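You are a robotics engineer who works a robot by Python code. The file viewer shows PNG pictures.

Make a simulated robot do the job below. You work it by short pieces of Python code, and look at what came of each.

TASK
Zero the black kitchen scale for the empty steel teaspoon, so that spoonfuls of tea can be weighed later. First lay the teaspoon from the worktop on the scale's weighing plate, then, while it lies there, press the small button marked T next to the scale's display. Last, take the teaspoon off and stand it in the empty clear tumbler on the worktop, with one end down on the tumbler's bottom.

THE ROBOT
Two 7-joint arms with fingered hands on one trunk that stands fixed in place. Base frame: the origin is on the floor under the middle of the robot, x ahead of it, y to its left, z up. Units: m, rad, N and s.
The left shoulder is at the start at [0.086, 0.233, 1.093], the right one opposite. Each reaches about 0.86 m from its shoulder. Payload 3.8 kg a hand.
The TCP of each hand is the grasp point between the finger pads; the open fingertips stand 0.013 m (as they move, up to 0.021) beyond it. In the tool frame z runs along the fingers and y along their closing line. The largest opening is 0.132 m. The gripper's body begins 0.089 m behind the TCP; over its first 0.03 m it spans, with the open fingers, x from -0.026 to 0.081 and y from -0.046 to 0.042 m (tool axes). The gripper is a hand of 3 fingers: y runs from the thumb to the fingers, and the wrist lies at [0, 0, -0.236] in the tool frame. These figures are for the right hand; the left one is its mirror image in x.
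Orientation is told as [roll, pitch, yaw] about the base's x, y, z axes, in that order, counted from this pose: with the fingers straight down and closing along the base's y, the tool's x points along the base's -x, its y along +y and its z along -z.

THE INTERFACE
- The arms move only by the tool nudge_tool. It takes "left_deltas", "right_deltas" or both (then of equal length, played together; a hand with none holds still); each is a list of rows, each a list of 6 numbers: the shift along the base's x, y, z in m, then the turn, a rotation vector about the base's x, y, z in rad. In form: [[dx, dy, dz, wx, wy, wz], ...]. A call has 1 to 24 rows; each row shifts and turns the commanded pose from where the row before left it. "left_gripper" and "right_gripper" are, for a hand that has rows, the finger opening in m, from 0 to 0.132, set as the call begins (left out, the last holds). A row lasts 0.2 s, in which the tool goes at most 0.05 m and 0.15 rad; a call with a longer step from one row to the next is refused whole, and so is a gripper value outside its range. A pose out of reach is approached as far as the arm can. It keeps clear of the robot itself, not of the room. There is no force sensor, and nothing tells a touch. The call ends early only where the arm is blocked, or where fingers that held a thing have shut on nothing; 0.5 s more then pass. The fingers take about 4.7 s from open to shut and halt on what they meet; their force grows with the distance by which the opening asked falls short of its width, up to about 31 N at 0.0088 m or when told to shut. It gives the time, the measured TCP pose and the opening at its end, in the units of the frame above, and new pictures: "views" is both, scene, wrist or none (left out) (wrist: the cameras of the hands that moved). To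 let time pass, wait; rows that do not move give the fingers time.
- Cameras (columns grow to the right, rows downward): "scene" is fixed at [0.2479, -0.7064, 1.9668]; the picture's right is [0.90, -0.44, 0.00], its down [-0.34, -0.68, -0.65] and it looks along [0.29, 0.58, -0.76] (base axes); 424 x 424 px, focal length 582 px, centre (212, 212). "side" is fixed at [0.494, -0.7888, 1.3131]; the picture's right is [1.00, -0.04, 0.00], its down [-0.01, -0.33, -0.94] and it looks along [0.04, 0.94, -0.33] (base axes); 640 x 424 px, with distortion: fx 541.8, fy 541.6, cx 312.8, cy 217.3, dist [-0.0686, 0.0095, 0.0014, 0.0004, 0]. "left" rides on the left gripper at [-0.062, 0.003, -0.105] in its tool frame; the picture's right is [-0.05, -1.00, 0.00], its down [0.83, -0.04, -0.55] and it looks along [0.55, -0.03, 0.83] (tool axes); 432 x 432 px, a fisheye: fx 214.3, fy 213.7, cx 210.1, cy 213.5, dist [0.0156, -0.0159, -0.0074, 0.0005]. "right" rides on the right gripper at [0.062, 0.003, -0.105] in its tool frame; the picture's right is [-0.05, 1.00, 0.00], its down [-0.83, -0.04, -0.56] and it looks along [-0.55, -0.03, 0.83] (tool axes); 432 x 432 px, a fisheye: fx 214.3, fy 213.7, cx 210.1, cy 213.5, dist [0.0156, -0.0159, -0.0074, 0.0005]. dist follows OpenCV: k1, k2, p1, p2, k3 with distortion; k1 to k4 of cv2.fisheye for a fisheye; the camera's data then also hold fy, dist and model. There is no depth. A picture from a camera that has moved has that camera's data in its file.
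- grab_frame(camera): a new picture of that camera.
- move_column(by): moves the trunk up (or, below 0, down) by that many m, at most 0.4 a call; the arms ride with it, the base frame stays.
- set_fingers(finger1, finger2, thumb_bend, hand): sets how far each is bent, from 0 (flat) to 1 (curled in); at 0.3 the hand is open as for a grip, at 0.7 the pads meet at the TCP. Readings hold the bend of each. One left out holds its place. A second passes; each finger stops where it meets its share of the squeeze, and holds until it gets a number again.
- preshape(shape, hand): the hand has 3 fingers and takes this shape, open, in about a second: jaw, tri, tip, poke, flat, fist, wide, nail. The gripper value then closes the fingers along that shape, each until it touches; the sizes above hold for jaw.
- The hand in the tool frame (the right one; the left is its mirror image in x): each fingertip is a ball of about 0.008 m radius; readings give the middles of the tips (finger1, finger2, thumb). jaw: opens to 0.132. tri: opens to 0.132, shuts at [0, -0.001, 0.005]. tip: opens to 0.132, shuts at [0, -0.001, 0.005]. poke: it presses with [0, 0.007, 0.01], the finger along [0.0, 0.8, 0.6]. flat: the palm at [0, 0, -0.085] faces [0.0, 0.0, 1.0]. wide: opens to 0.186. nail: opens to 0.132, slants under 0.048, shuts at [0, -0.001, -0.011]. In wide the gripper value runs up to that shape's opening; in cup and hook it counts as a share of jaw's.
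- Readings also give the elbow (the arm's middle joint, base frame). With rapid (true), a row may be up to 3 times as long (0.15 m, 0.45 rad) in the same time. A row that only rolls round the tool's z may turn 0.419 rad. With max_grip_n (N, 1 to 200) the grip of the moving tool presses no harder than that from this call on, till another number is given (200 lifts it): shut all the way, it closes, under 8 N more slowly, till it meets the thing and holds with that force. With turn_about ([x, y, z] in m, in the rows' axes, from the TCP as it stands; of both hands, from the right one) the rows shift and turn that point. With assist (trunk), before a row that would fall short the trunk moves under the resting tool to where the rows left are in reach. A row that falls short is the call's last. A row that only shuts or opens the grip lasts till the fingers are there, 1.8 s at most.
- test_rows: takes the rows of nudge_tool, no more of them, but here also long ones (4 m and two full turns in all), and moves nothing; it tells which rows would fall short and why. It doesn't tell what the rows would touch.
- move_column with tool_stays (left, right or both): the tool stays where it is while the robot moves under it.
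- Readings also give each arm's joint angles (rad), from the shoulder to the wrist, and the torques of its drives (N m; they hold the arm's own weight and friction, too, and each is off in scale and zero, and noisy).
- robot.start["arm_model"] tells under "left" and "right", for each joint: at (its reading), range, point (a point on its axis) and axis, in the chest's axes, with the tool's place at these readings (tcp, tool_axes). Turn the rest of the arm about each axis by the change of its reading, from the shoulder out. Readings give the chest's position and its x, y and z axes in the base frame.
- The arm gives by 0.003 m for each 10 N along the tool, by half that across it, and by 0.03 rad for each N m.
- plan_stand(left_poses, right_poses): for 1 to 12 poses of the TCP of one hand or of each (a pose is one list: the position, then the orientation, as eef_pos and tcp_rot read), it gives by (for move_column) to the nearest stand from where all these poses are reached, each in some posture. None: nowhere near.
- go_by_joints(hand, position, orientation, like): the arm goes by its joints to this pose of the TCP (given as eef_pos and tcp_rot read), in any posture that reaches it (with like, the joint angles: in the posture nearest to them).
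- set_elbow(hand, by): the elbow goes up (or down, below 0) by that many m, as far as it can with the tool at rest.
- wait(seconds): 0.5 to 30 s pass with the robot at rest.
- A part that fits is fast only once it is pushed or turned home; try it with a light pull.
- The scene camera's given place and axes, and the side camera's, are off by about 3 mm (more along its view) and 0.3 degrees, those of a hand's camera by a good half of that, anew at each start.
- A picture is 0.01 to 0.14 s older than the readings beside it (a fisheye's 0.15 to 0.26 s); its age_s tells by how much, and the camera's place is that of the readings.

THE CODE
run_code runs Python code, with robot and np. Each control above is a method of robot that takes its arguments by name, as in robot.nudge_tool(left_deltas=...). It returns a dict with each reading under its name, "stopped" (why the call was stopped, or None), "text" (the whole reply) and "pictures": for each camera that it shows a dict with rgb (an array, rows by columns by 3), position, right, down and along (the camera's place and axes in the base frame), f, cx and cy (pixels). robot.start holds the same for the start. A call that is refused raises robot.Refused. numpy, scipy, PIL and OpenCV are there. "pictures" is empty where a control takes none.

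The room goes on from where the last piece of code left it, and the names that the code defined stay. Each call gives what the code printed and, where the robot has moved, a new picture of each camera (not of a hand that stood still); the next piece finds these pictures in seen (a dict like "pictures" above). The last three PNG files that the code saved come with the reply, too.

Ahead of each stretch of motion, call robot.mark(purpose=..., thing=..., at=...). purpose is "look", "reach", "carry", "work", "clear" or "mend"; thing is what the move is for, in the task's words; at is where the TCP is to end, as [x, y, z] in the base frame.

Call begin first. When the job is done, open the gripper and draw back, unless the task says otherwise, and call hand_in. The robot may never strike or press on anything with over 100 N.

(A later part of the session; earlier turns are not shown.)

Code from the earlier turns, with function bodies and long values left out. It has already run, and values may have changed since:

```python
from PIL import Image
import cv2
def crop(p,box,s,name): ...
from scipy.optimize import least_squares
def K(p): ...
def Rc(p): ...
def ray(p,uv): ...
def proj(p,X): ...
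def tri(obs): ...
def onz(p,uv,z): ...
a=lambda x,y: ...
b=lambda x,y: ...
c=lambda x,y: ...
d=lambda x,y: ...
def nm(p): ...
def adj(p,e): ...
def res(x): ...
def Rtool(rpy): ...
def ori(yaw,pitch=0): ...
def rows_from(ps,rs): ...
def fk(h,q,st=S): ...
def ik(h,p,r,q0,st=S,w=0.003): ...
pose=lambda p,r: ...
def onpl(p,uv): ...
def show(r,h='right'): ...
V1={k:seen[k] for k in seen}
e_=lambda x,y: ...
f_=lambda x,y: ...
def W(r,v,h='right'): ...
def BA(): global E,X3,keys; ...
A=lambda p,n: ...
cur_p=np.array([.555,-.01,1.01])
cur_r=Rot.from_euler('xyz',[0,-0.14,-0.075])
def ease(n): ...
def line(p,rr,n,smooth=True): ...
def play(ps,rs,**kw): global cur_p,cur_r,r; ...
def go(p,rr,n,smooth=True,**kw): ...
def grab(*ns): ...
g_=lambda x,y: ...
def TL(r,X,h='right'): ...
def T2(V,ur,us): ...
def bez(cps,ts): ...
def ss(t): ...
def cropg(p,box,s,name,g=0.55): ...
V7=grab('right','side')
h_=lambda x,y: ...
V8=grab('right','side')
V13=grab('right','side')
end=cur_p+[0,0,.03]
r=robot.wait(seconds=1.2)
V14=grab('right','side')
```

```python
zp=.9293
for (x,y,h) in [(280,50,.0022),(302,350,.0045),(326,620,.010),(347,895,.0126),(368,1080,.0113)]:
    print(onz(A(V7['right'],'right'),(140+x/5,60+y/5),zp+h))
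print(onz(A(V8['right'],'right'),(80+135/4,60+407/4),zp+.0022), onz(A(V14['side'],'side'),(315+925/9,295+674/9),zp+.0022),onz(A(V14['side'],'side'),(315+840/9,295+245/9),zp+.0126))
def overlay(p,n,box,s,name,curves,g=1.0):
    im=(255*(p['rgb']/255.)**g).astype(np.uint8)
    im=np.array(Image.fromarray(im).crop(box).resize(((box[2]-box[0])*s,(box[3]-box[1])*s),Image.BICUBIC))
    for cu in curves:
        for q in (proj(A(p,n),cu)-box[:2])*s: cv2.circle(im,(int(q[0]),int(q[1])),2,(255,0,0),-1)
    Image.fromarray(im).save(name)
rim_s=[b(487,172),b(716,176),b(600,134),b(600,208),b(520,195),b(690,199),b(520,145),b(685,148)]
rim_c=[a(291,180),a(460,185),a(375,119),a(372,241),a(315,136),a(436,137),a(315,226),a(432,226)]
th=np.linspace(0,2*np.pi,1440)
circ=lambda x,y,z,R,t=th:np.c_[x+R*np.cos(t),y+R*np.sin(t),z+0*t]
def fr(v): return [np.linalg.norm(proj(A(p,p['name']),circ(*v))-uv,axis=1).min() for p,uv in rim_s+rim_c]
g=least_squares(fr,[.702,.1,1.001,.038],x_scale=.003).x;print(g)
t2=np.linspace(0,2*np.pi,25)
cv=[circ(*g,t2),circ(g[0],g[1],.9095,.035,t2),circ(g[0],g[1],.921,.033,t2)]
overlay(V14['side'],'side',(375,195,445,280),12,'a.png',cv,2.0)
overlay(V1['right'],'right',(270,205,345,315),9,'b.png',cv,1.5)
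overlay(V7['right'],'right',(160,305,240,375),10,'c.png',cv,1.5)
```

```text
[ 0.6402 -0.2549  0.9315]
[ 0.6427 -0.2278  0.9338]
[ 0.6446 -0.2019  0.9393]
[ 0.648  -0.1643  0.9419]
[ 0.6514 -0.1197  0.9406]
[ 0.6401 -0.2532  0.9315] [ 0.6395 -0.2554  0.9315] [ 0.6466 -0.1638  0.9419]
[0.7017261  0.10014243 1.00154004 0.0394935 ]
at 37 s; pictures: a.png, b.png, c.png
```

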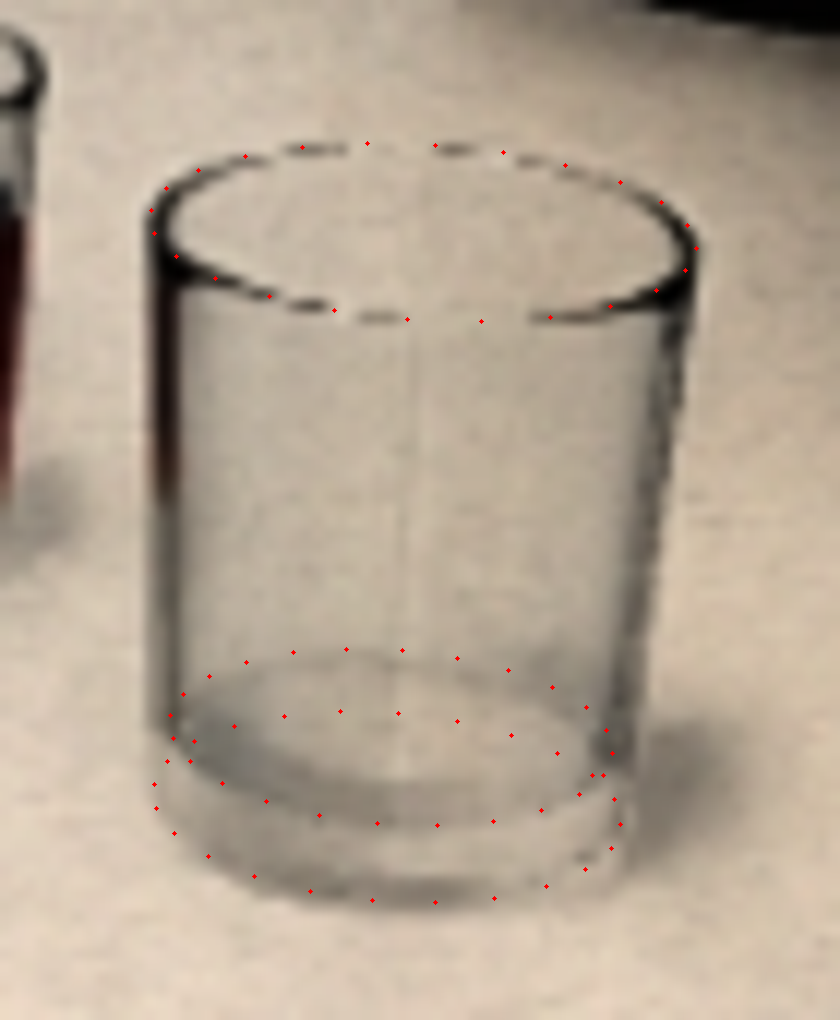

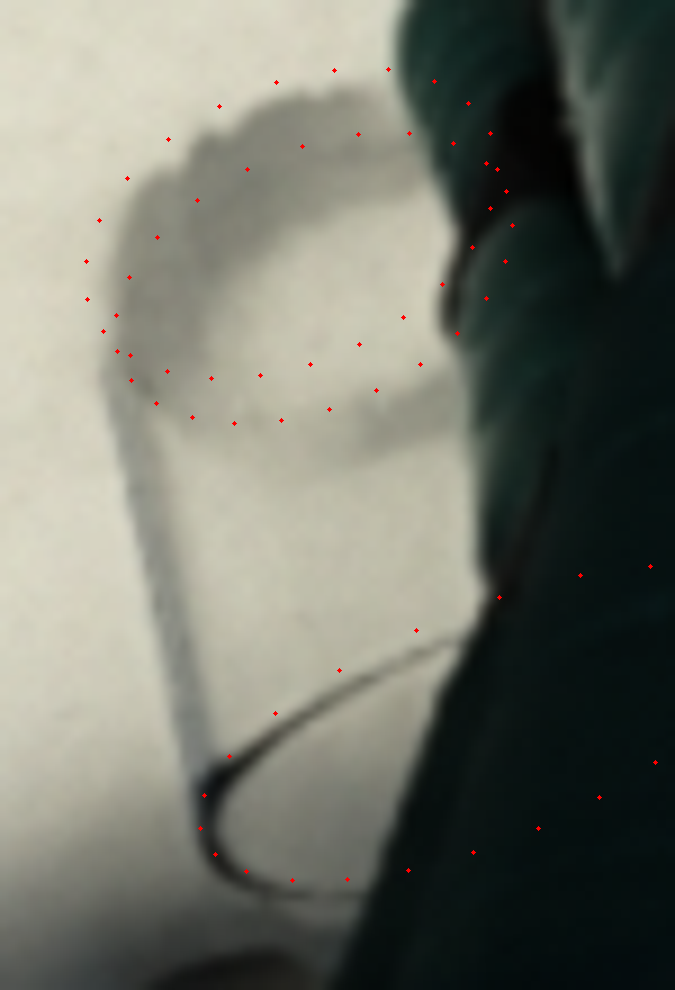

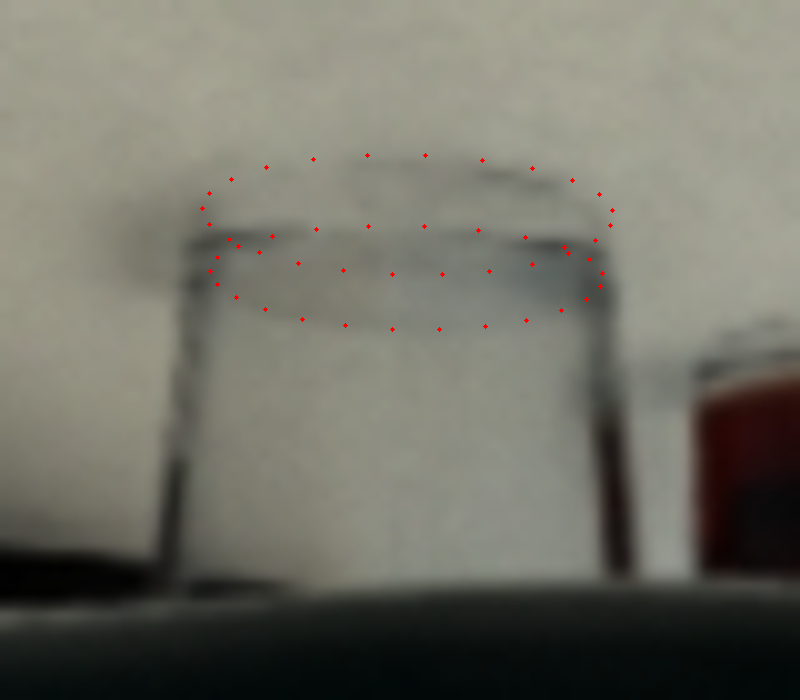

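```python
robot.mark(purpose='reach',thing='teaspoon',at=[0.643,-0.218,0.931])
end=np.array([.642,-.218,.960]);N=20
play(bez([cur_p,cur_p+[.04,0,.025],end+[0,0,.025],end],ease(N)),line(end,ori(85.3,0),N)[1],right_gripper=0.02)
r15=r; V15=grab('right','side')
cropg(V15['right'],(140,80,300,300),5,'a.png'); cropg(V15['side'],(360,285,470,385),10,'c.png',.6)
```

```text
None 41.4
  eef_pos [0.6425, -0.2174, 0.9609]
  tcp_rot [0.002, -0.001, 1.49]
  gripper_width 0.0205
  bend [0.7, 0.7, 0.53]
  fingertips [[0.0123, 0.0174, -0.0116], [-0.0117, 0.0182, -0.0106], [0.0001, -0.0191, -0.0123]]
  joint angles [2.133, 0.946, -1.433, 1.04, -1.358, 1.663, 0.648]
  joint torques [22.57, 3.26, 4.36, -1.7, -0.13, -0.08, 0.02]
  chest [0.0395, 0.0005, 1.0809]
  cmd [ 0.642 -0.218  0.96 ] [0.    0.    1.489]
at 41 s; pictures: scene, right, side, a.png, c.png
```

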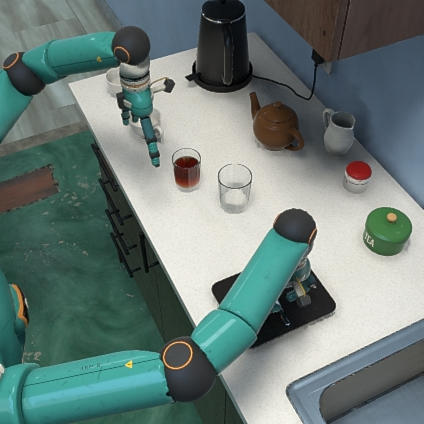

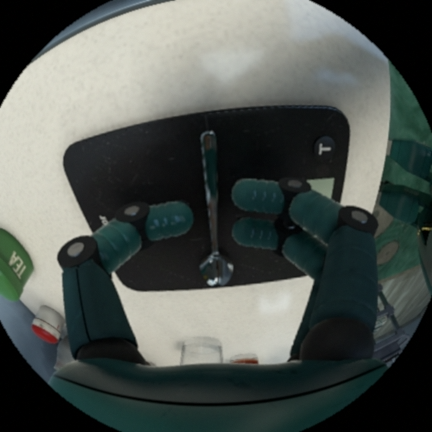

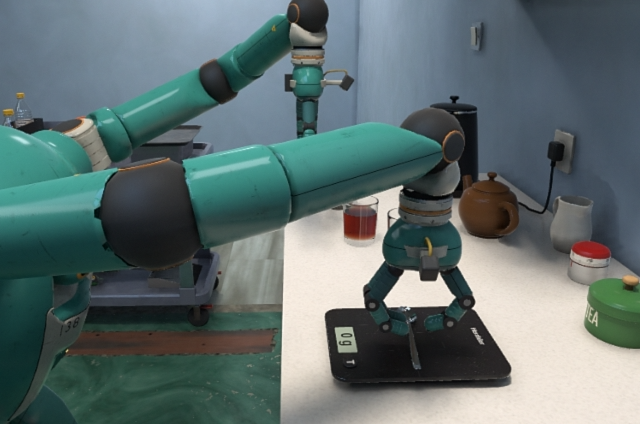

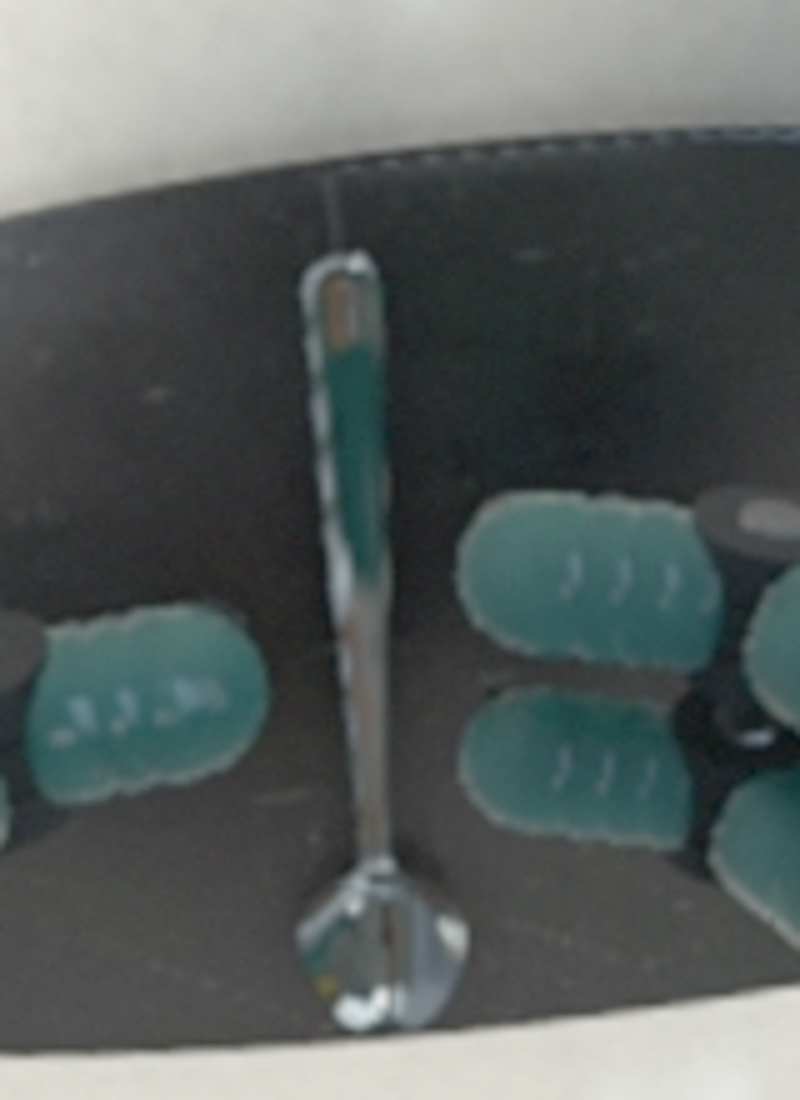

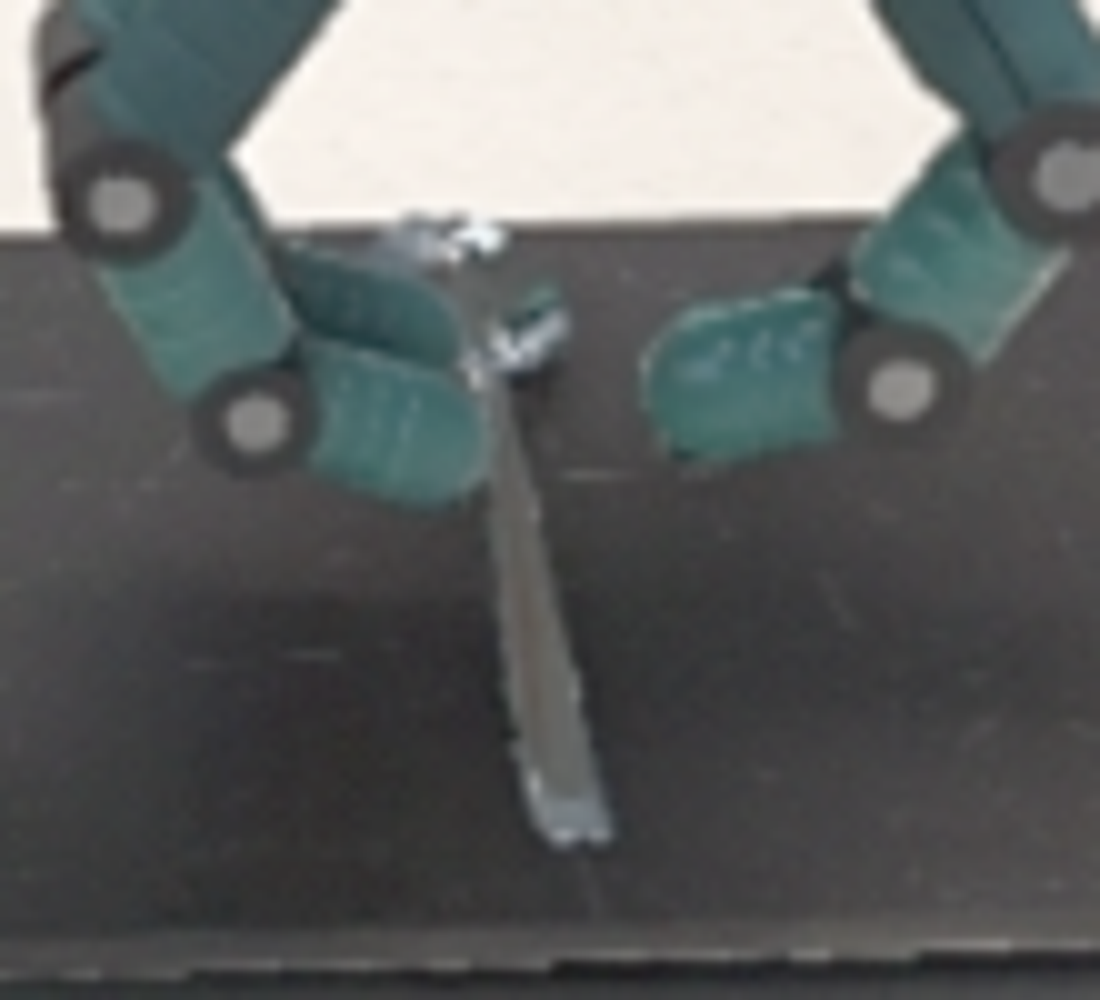

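```python
for (x,y,h) in [(340,252,.0022),(352,450,.005),(362,600,.009),(376,858,.0126)]:
    X=onz(A(V15['right'],'right'),(140+x/5,80+y/5),zp+h);print(X,TL(r15,X).round(4))
go([.6418,-.2178,.929],cur_r,7)
r16=r; V16=grab('right','side')
cropg(V16['right'],(140,80,300,320),5,'a.png'); cropg(V16['side'],(325,285,470,385),8,'c.png',.6)
```

```text
[ 0.6419 -0.254   0.9315] [ 0.0366 -0.0024  0.0294]
[ 0.644  -0.2283  0.9343] [ 0.0108 -0.0024  0.0266]
[ 0.6454 -0.208   0.9383] [-0.0096 -0.0022  0.0226]
[ 0.6491 -0.1633  0.9419] [-0.0544 -0.0023  0.019 ]
None 43.2
  eef_pos [0.642, -0.219, 0.929]
  tcp_rot [0.002, -0.001, 1.49]
  gripper_width 0.0205
  bend [0.7, 0.7, 0.53]
  fingertips [[0.0123, 0.0174, -0.0116], [-0.0117, 0.0182, -0.0106], [0.0001, -0.0191, -0.0123]]
  joint angles [2.082, 0.955, -1.438, 1.086, -1.374, 1.607, 0.668]
  joint torques [22.57, 3.46, 4.5, -1.73, -0.14, -0.08, 0.07]
  chest [0.0395, 0.0005, 1.0809]
  cmd [ 0.6418 -0.2178  0.929 ] [0.    0.    1.489]
at 43 s; pictures: scene, right, side, a.png, c.png
```

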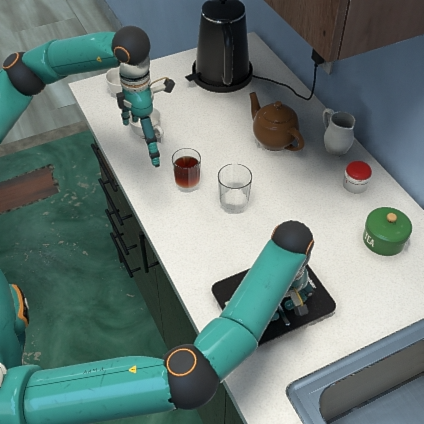

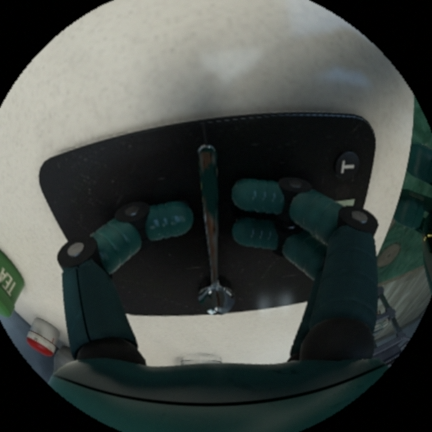

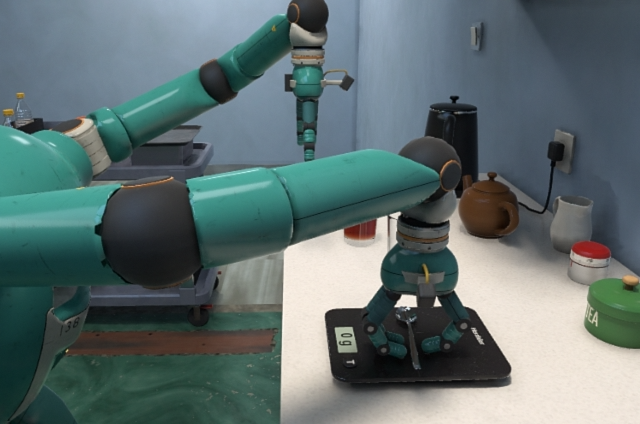

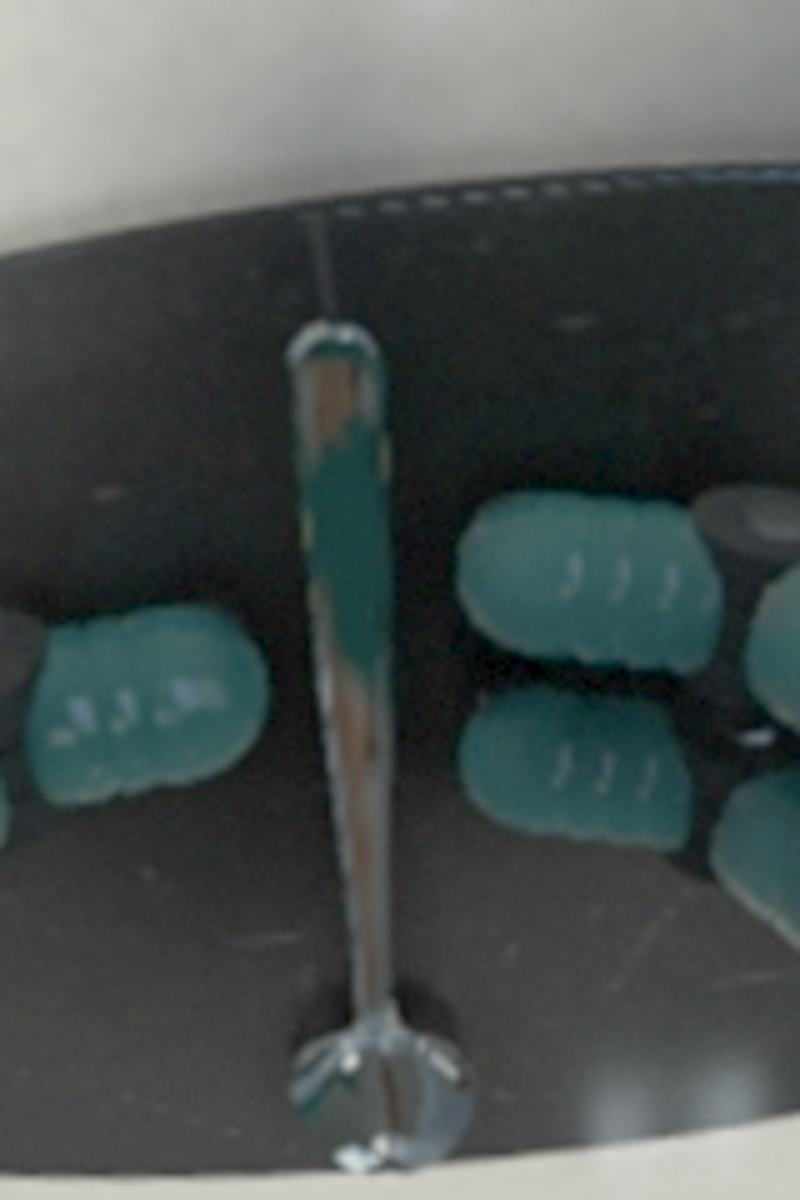

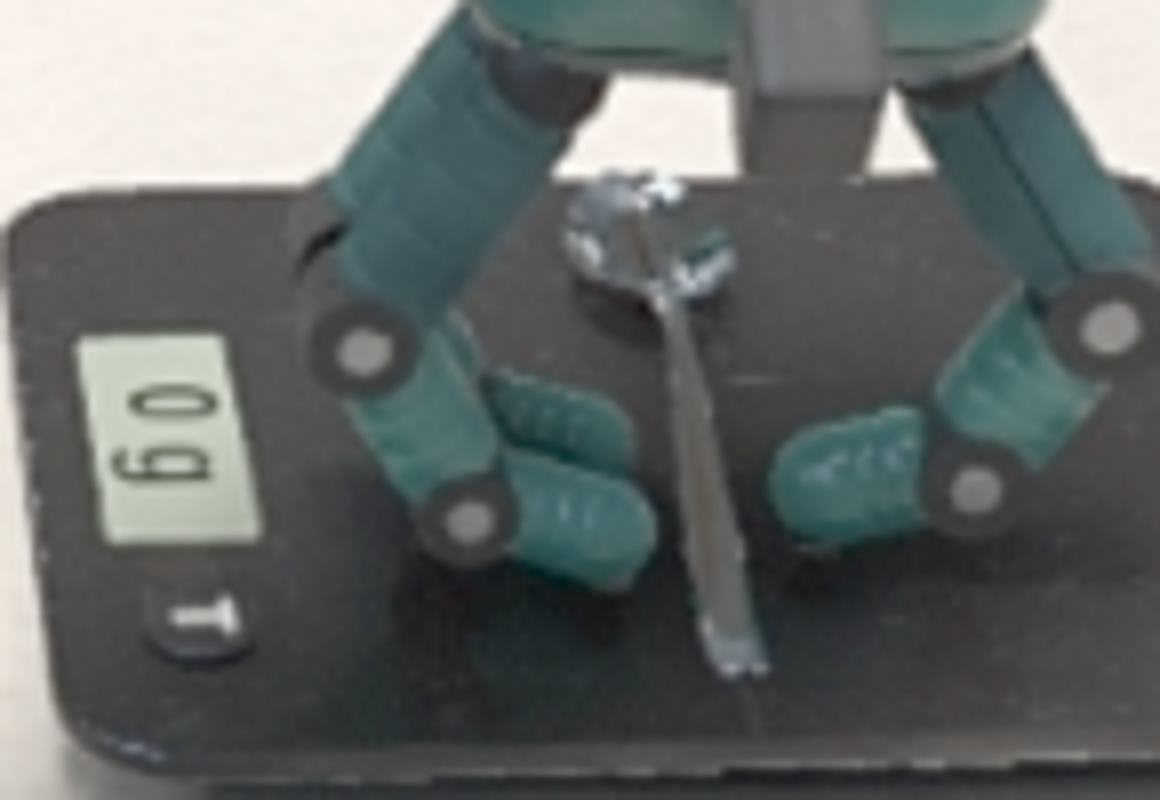

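```python
go([.643,-.217,.9258],cur_r,2)
r16=r; V16=grab('right','side')
cropg(V16['right'],(140,80,300,320),5,'a.png'); cropg(V16['side'],(325,285,470,385),8,'c.png',.6)
```

```text
None 43.9
  eef_pos [0.6438, -0.217, 0.9264]
  tcp_rot [0.002, -0.001, 1.49]
  gripper_width 0.0205
  bend [0.7, 0.7, 0.53]
  fingertips [[0.0123, 0.0174, -0.0116], [-0.0117, 0.0182, -0.0106], [0.0001, -0.0191, -0.0123]]
  joint angles [2.077, 0.948, -1.44, 1.075, -1.375, 1.602, 0.663]
  joint torques [22.57, 2.98, 4.45, -1.62, -0.15, -0.08, 0.08]
  chest [0.0395, 0.0005, 1.0809]
  cmd [ 0.643  -0.217   0.9258] [0.    0.    1.489]
at 44 s; pictures: scene, right, side, a.png, c.png
```

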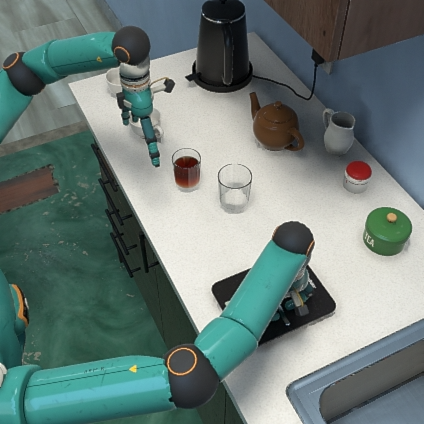

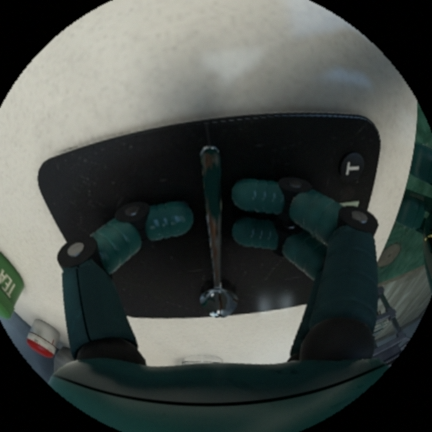

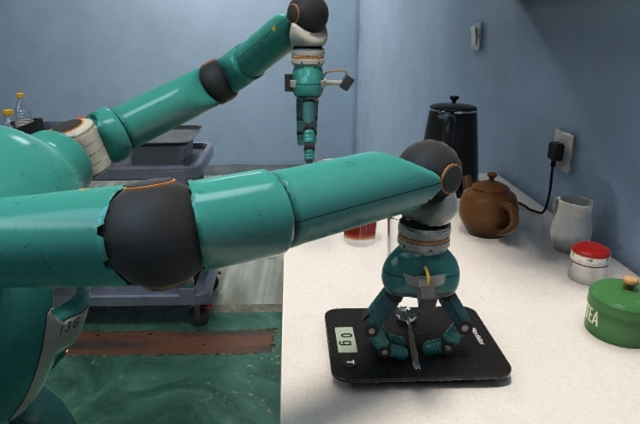

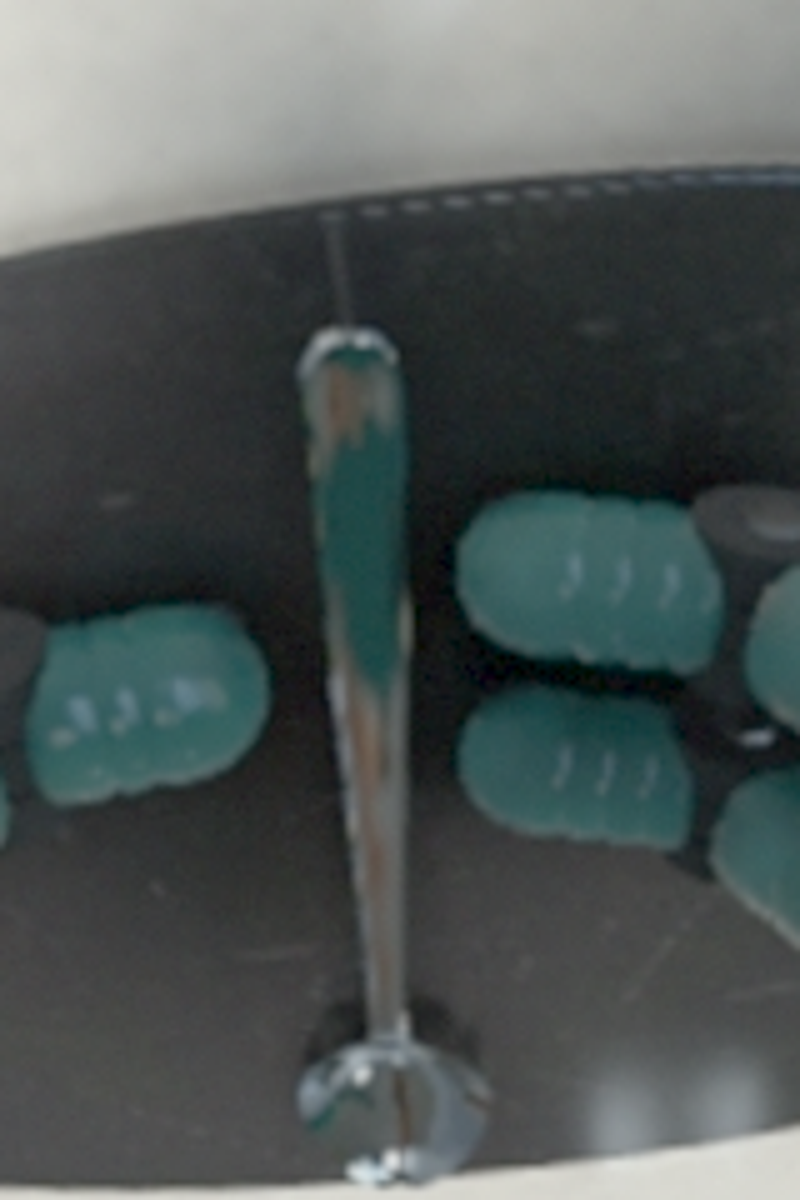

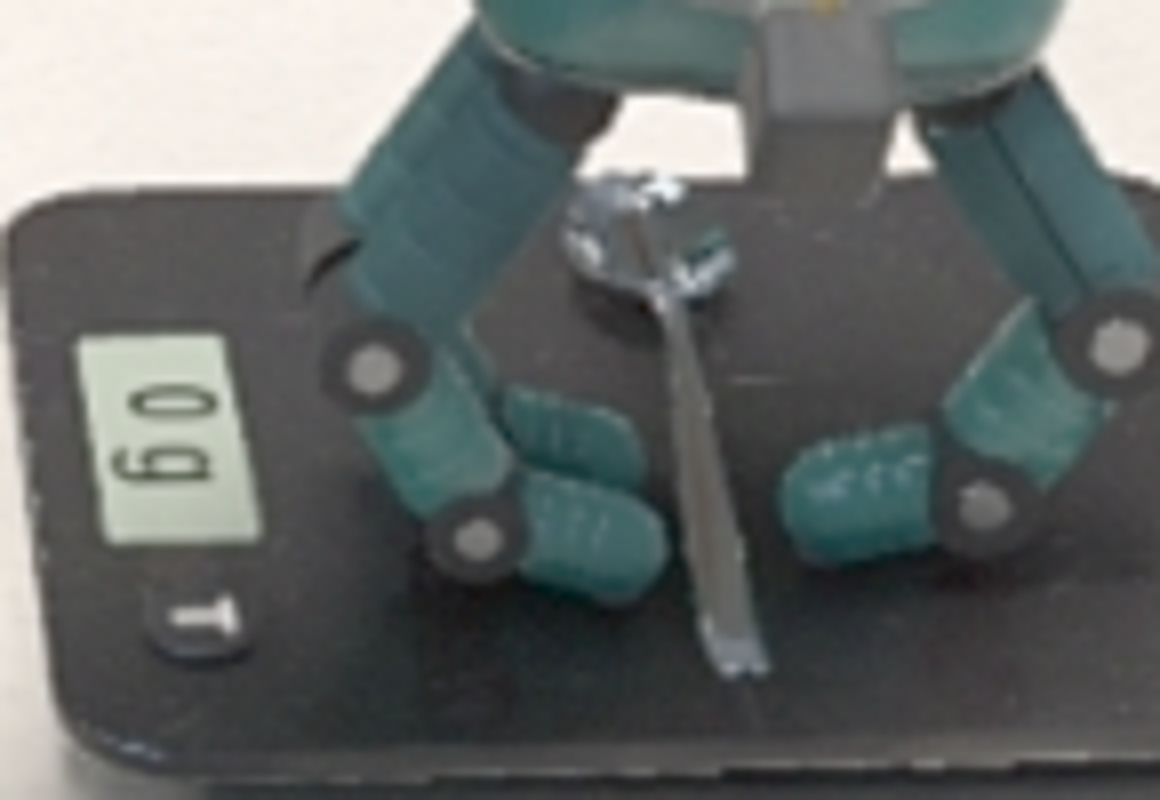

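```python
go(cur_p+[0,0,-.0017],cur_r,1)
r16=r; V16=grab('right','side')
cropg(V16['side'],(325,285,470,385),8,'c.png',.6)
```

```text
None 44.6
  eef_pos [0.6441, -0.2168, 0.9238]
  tcp_rot [0.002, -0.001, 1.49]
  gripper_width 0.0205
  bend [0.7, 0.7, 0.53]
  fingertips [[0.0123, 0.0174, -0.0116], [-0.0117, 0.0182, -0.0106], [0.0001, -0.0191, -0.0123]]
  joint angles [2.075, 0.944, -1.44, 1.072, -1.377, 1.6, 0.663]
  joint torques [21.8, 2.39, 4.21, -1.83, 0.14, -0.11, 0.02]
  chest [0.0393, 0.0005, 1.0809]
  cmd [ 0.643  -0.217   0.9241] [0.    0.    1.489]
at 45 s; pictures: scene, side, c.png
```

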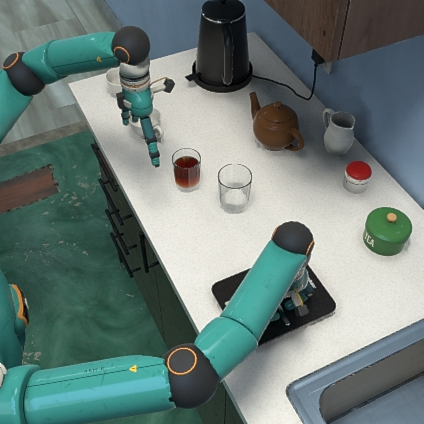

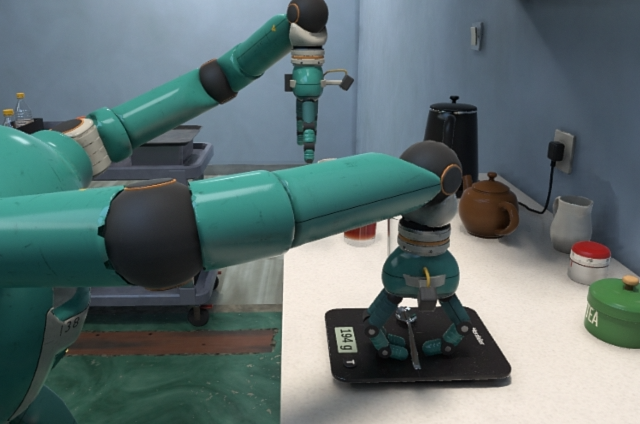

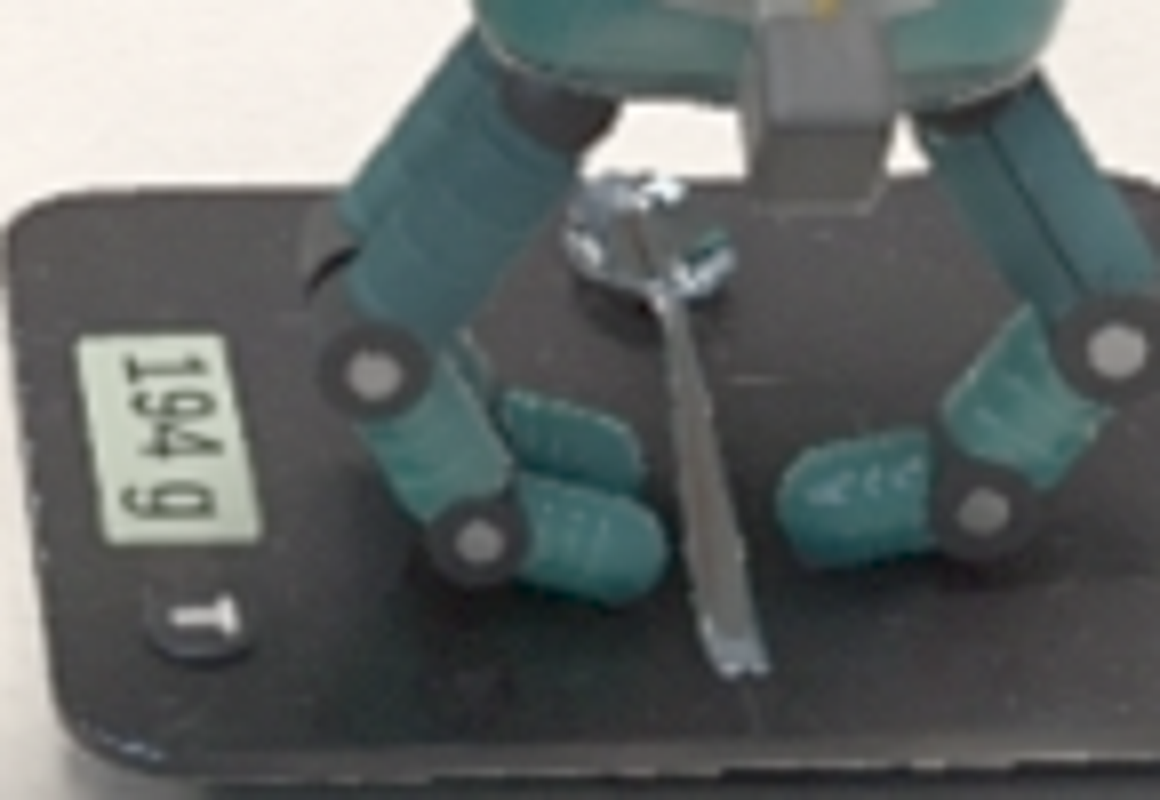

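```python
play([cur_p,cur_p],[cur_r,cur_r],right_gripper=0.0,max_grip_n=5)
r17=r; V17=grab('right','side')
cropg(V17['right'],(140,80,300,330),5,'a.png'); cropg(V17['side'],(325,285,470,385),8,'c.png',.6)
```

```text
None 46.1
  eef_pos [0.644, -0.2163, 0.9239]
  tcp_rot [0.002, -0.001, 1.49]
  gripper_width 0.004
  bend [0.74, 0.74, 0.89]
  fingertips [[0.012, 0.0084, -0.0109], [-0.0122, 0.0093, -0.0116], [-0.0002, -0.0122, -0.013]]
  joint angles [2.075, 0.944, -1.44, 1.073, -1.377, 1.6, 0.665]
  joint torques [21.14, 2.88, 4.02, -2.09, -0.13, -0.02, -0.03]
  chest [0.0392, 0.0006, 1.0809]
  cmd [ 0.643  -0.217   0.9241] [0.    0.    1.489]
at 46 s; pictures: scene, right, side, a.png, c.png
```

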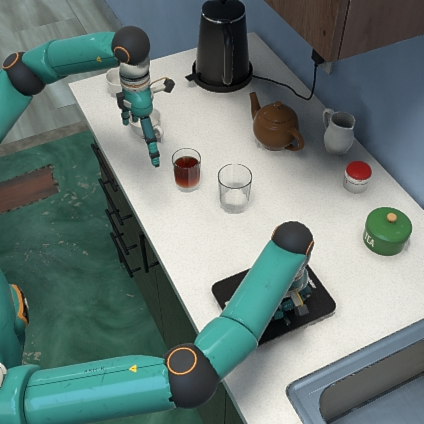

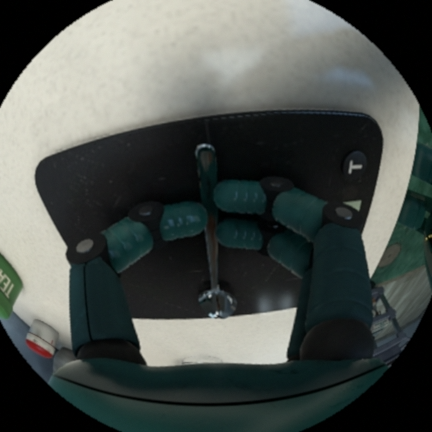

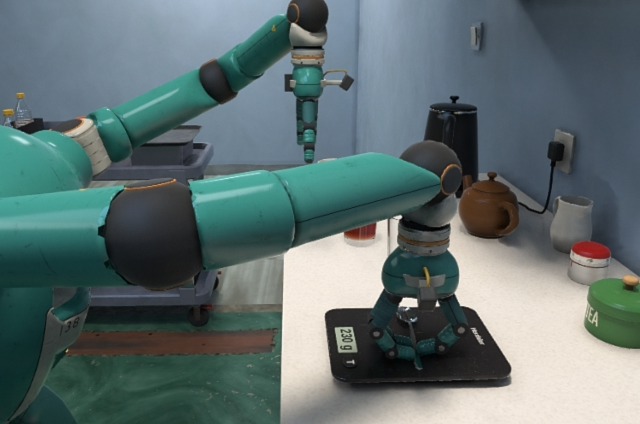

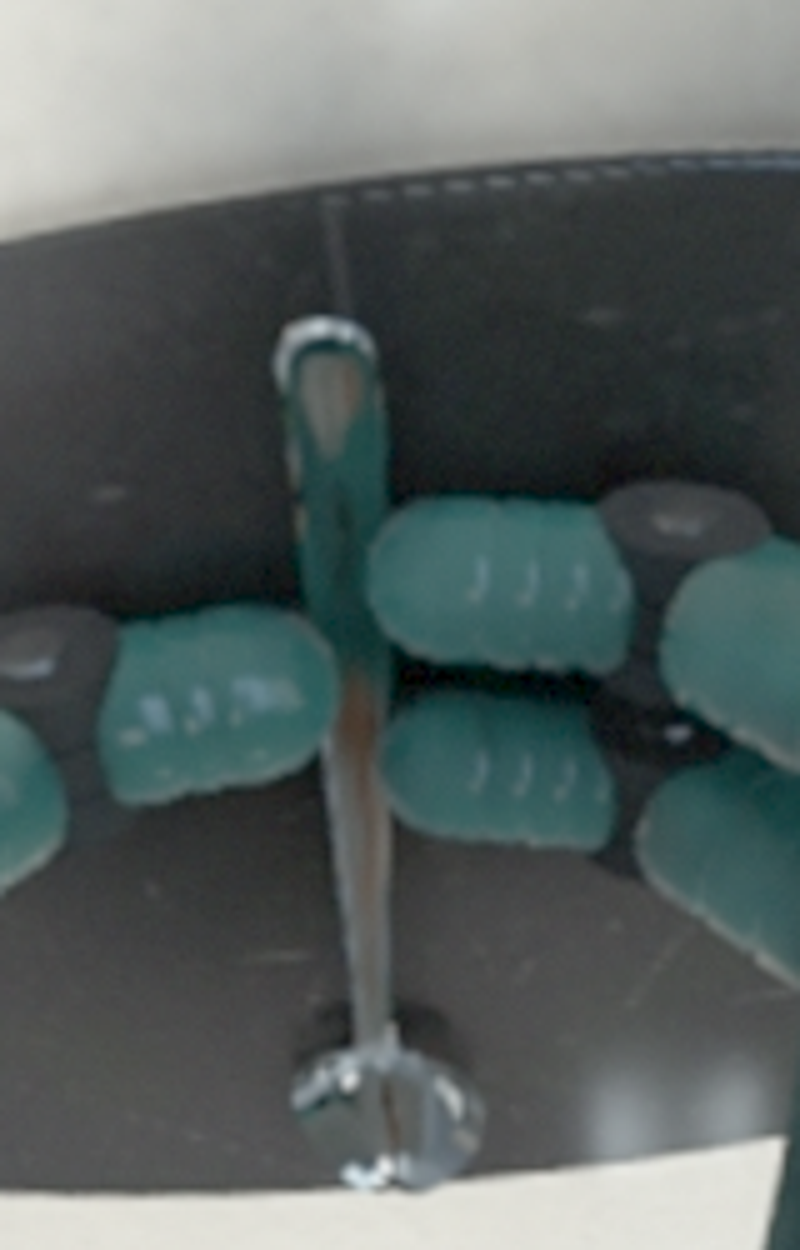

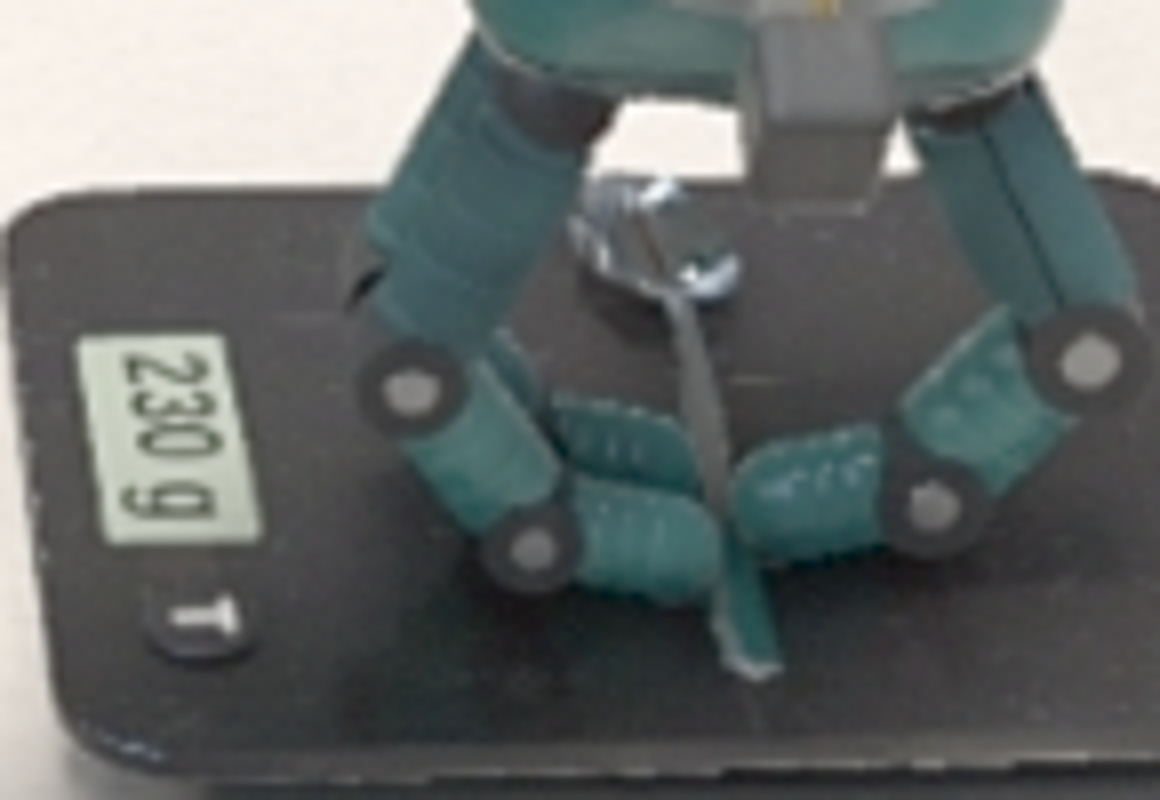

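```python
robot.mark(purpose='carry',thing='teaspoon',at=[0.715,0.112,1.016])
go(cur_p+[0,0,.048],cur_r,6,smooth=False)
r18=r; V18=grab('right','side','scene')
cropg(V18['right'],(140,80,300,330),5,'a.png'); cropg(V18['side'],(325,260,470,385),8,'c.png',.6)
```

```text
None 47.7
  eef_pos [0.6435, -0.2178, 0.9722]
  tcp_rot [0.002, -0.001, 1.49]
  gripper_width 0.0014
  bend [0.75, 0.75, 0.89]
  fingertips [[0.0122, 0.0076, -0.0104], [-0.0124, 0.0086, -0.0109], [-0.0006, -0.0105, -0.0122]]
  joint angles [2.147, 0.937, -1.421, 1.014, -1.36, 1.688, 0.637]
  joint torques [23.89, 2.55, 4.33, -2.2, -0.08, 0.04, -0.02]
  chest [0.0395, 0.0005, 1.0809]
  cmd [ 0.643  -0.217   0.9721] [0.    0.    1.489]
at 48 s; pictures: scene, right, side, a.png, c.png
```

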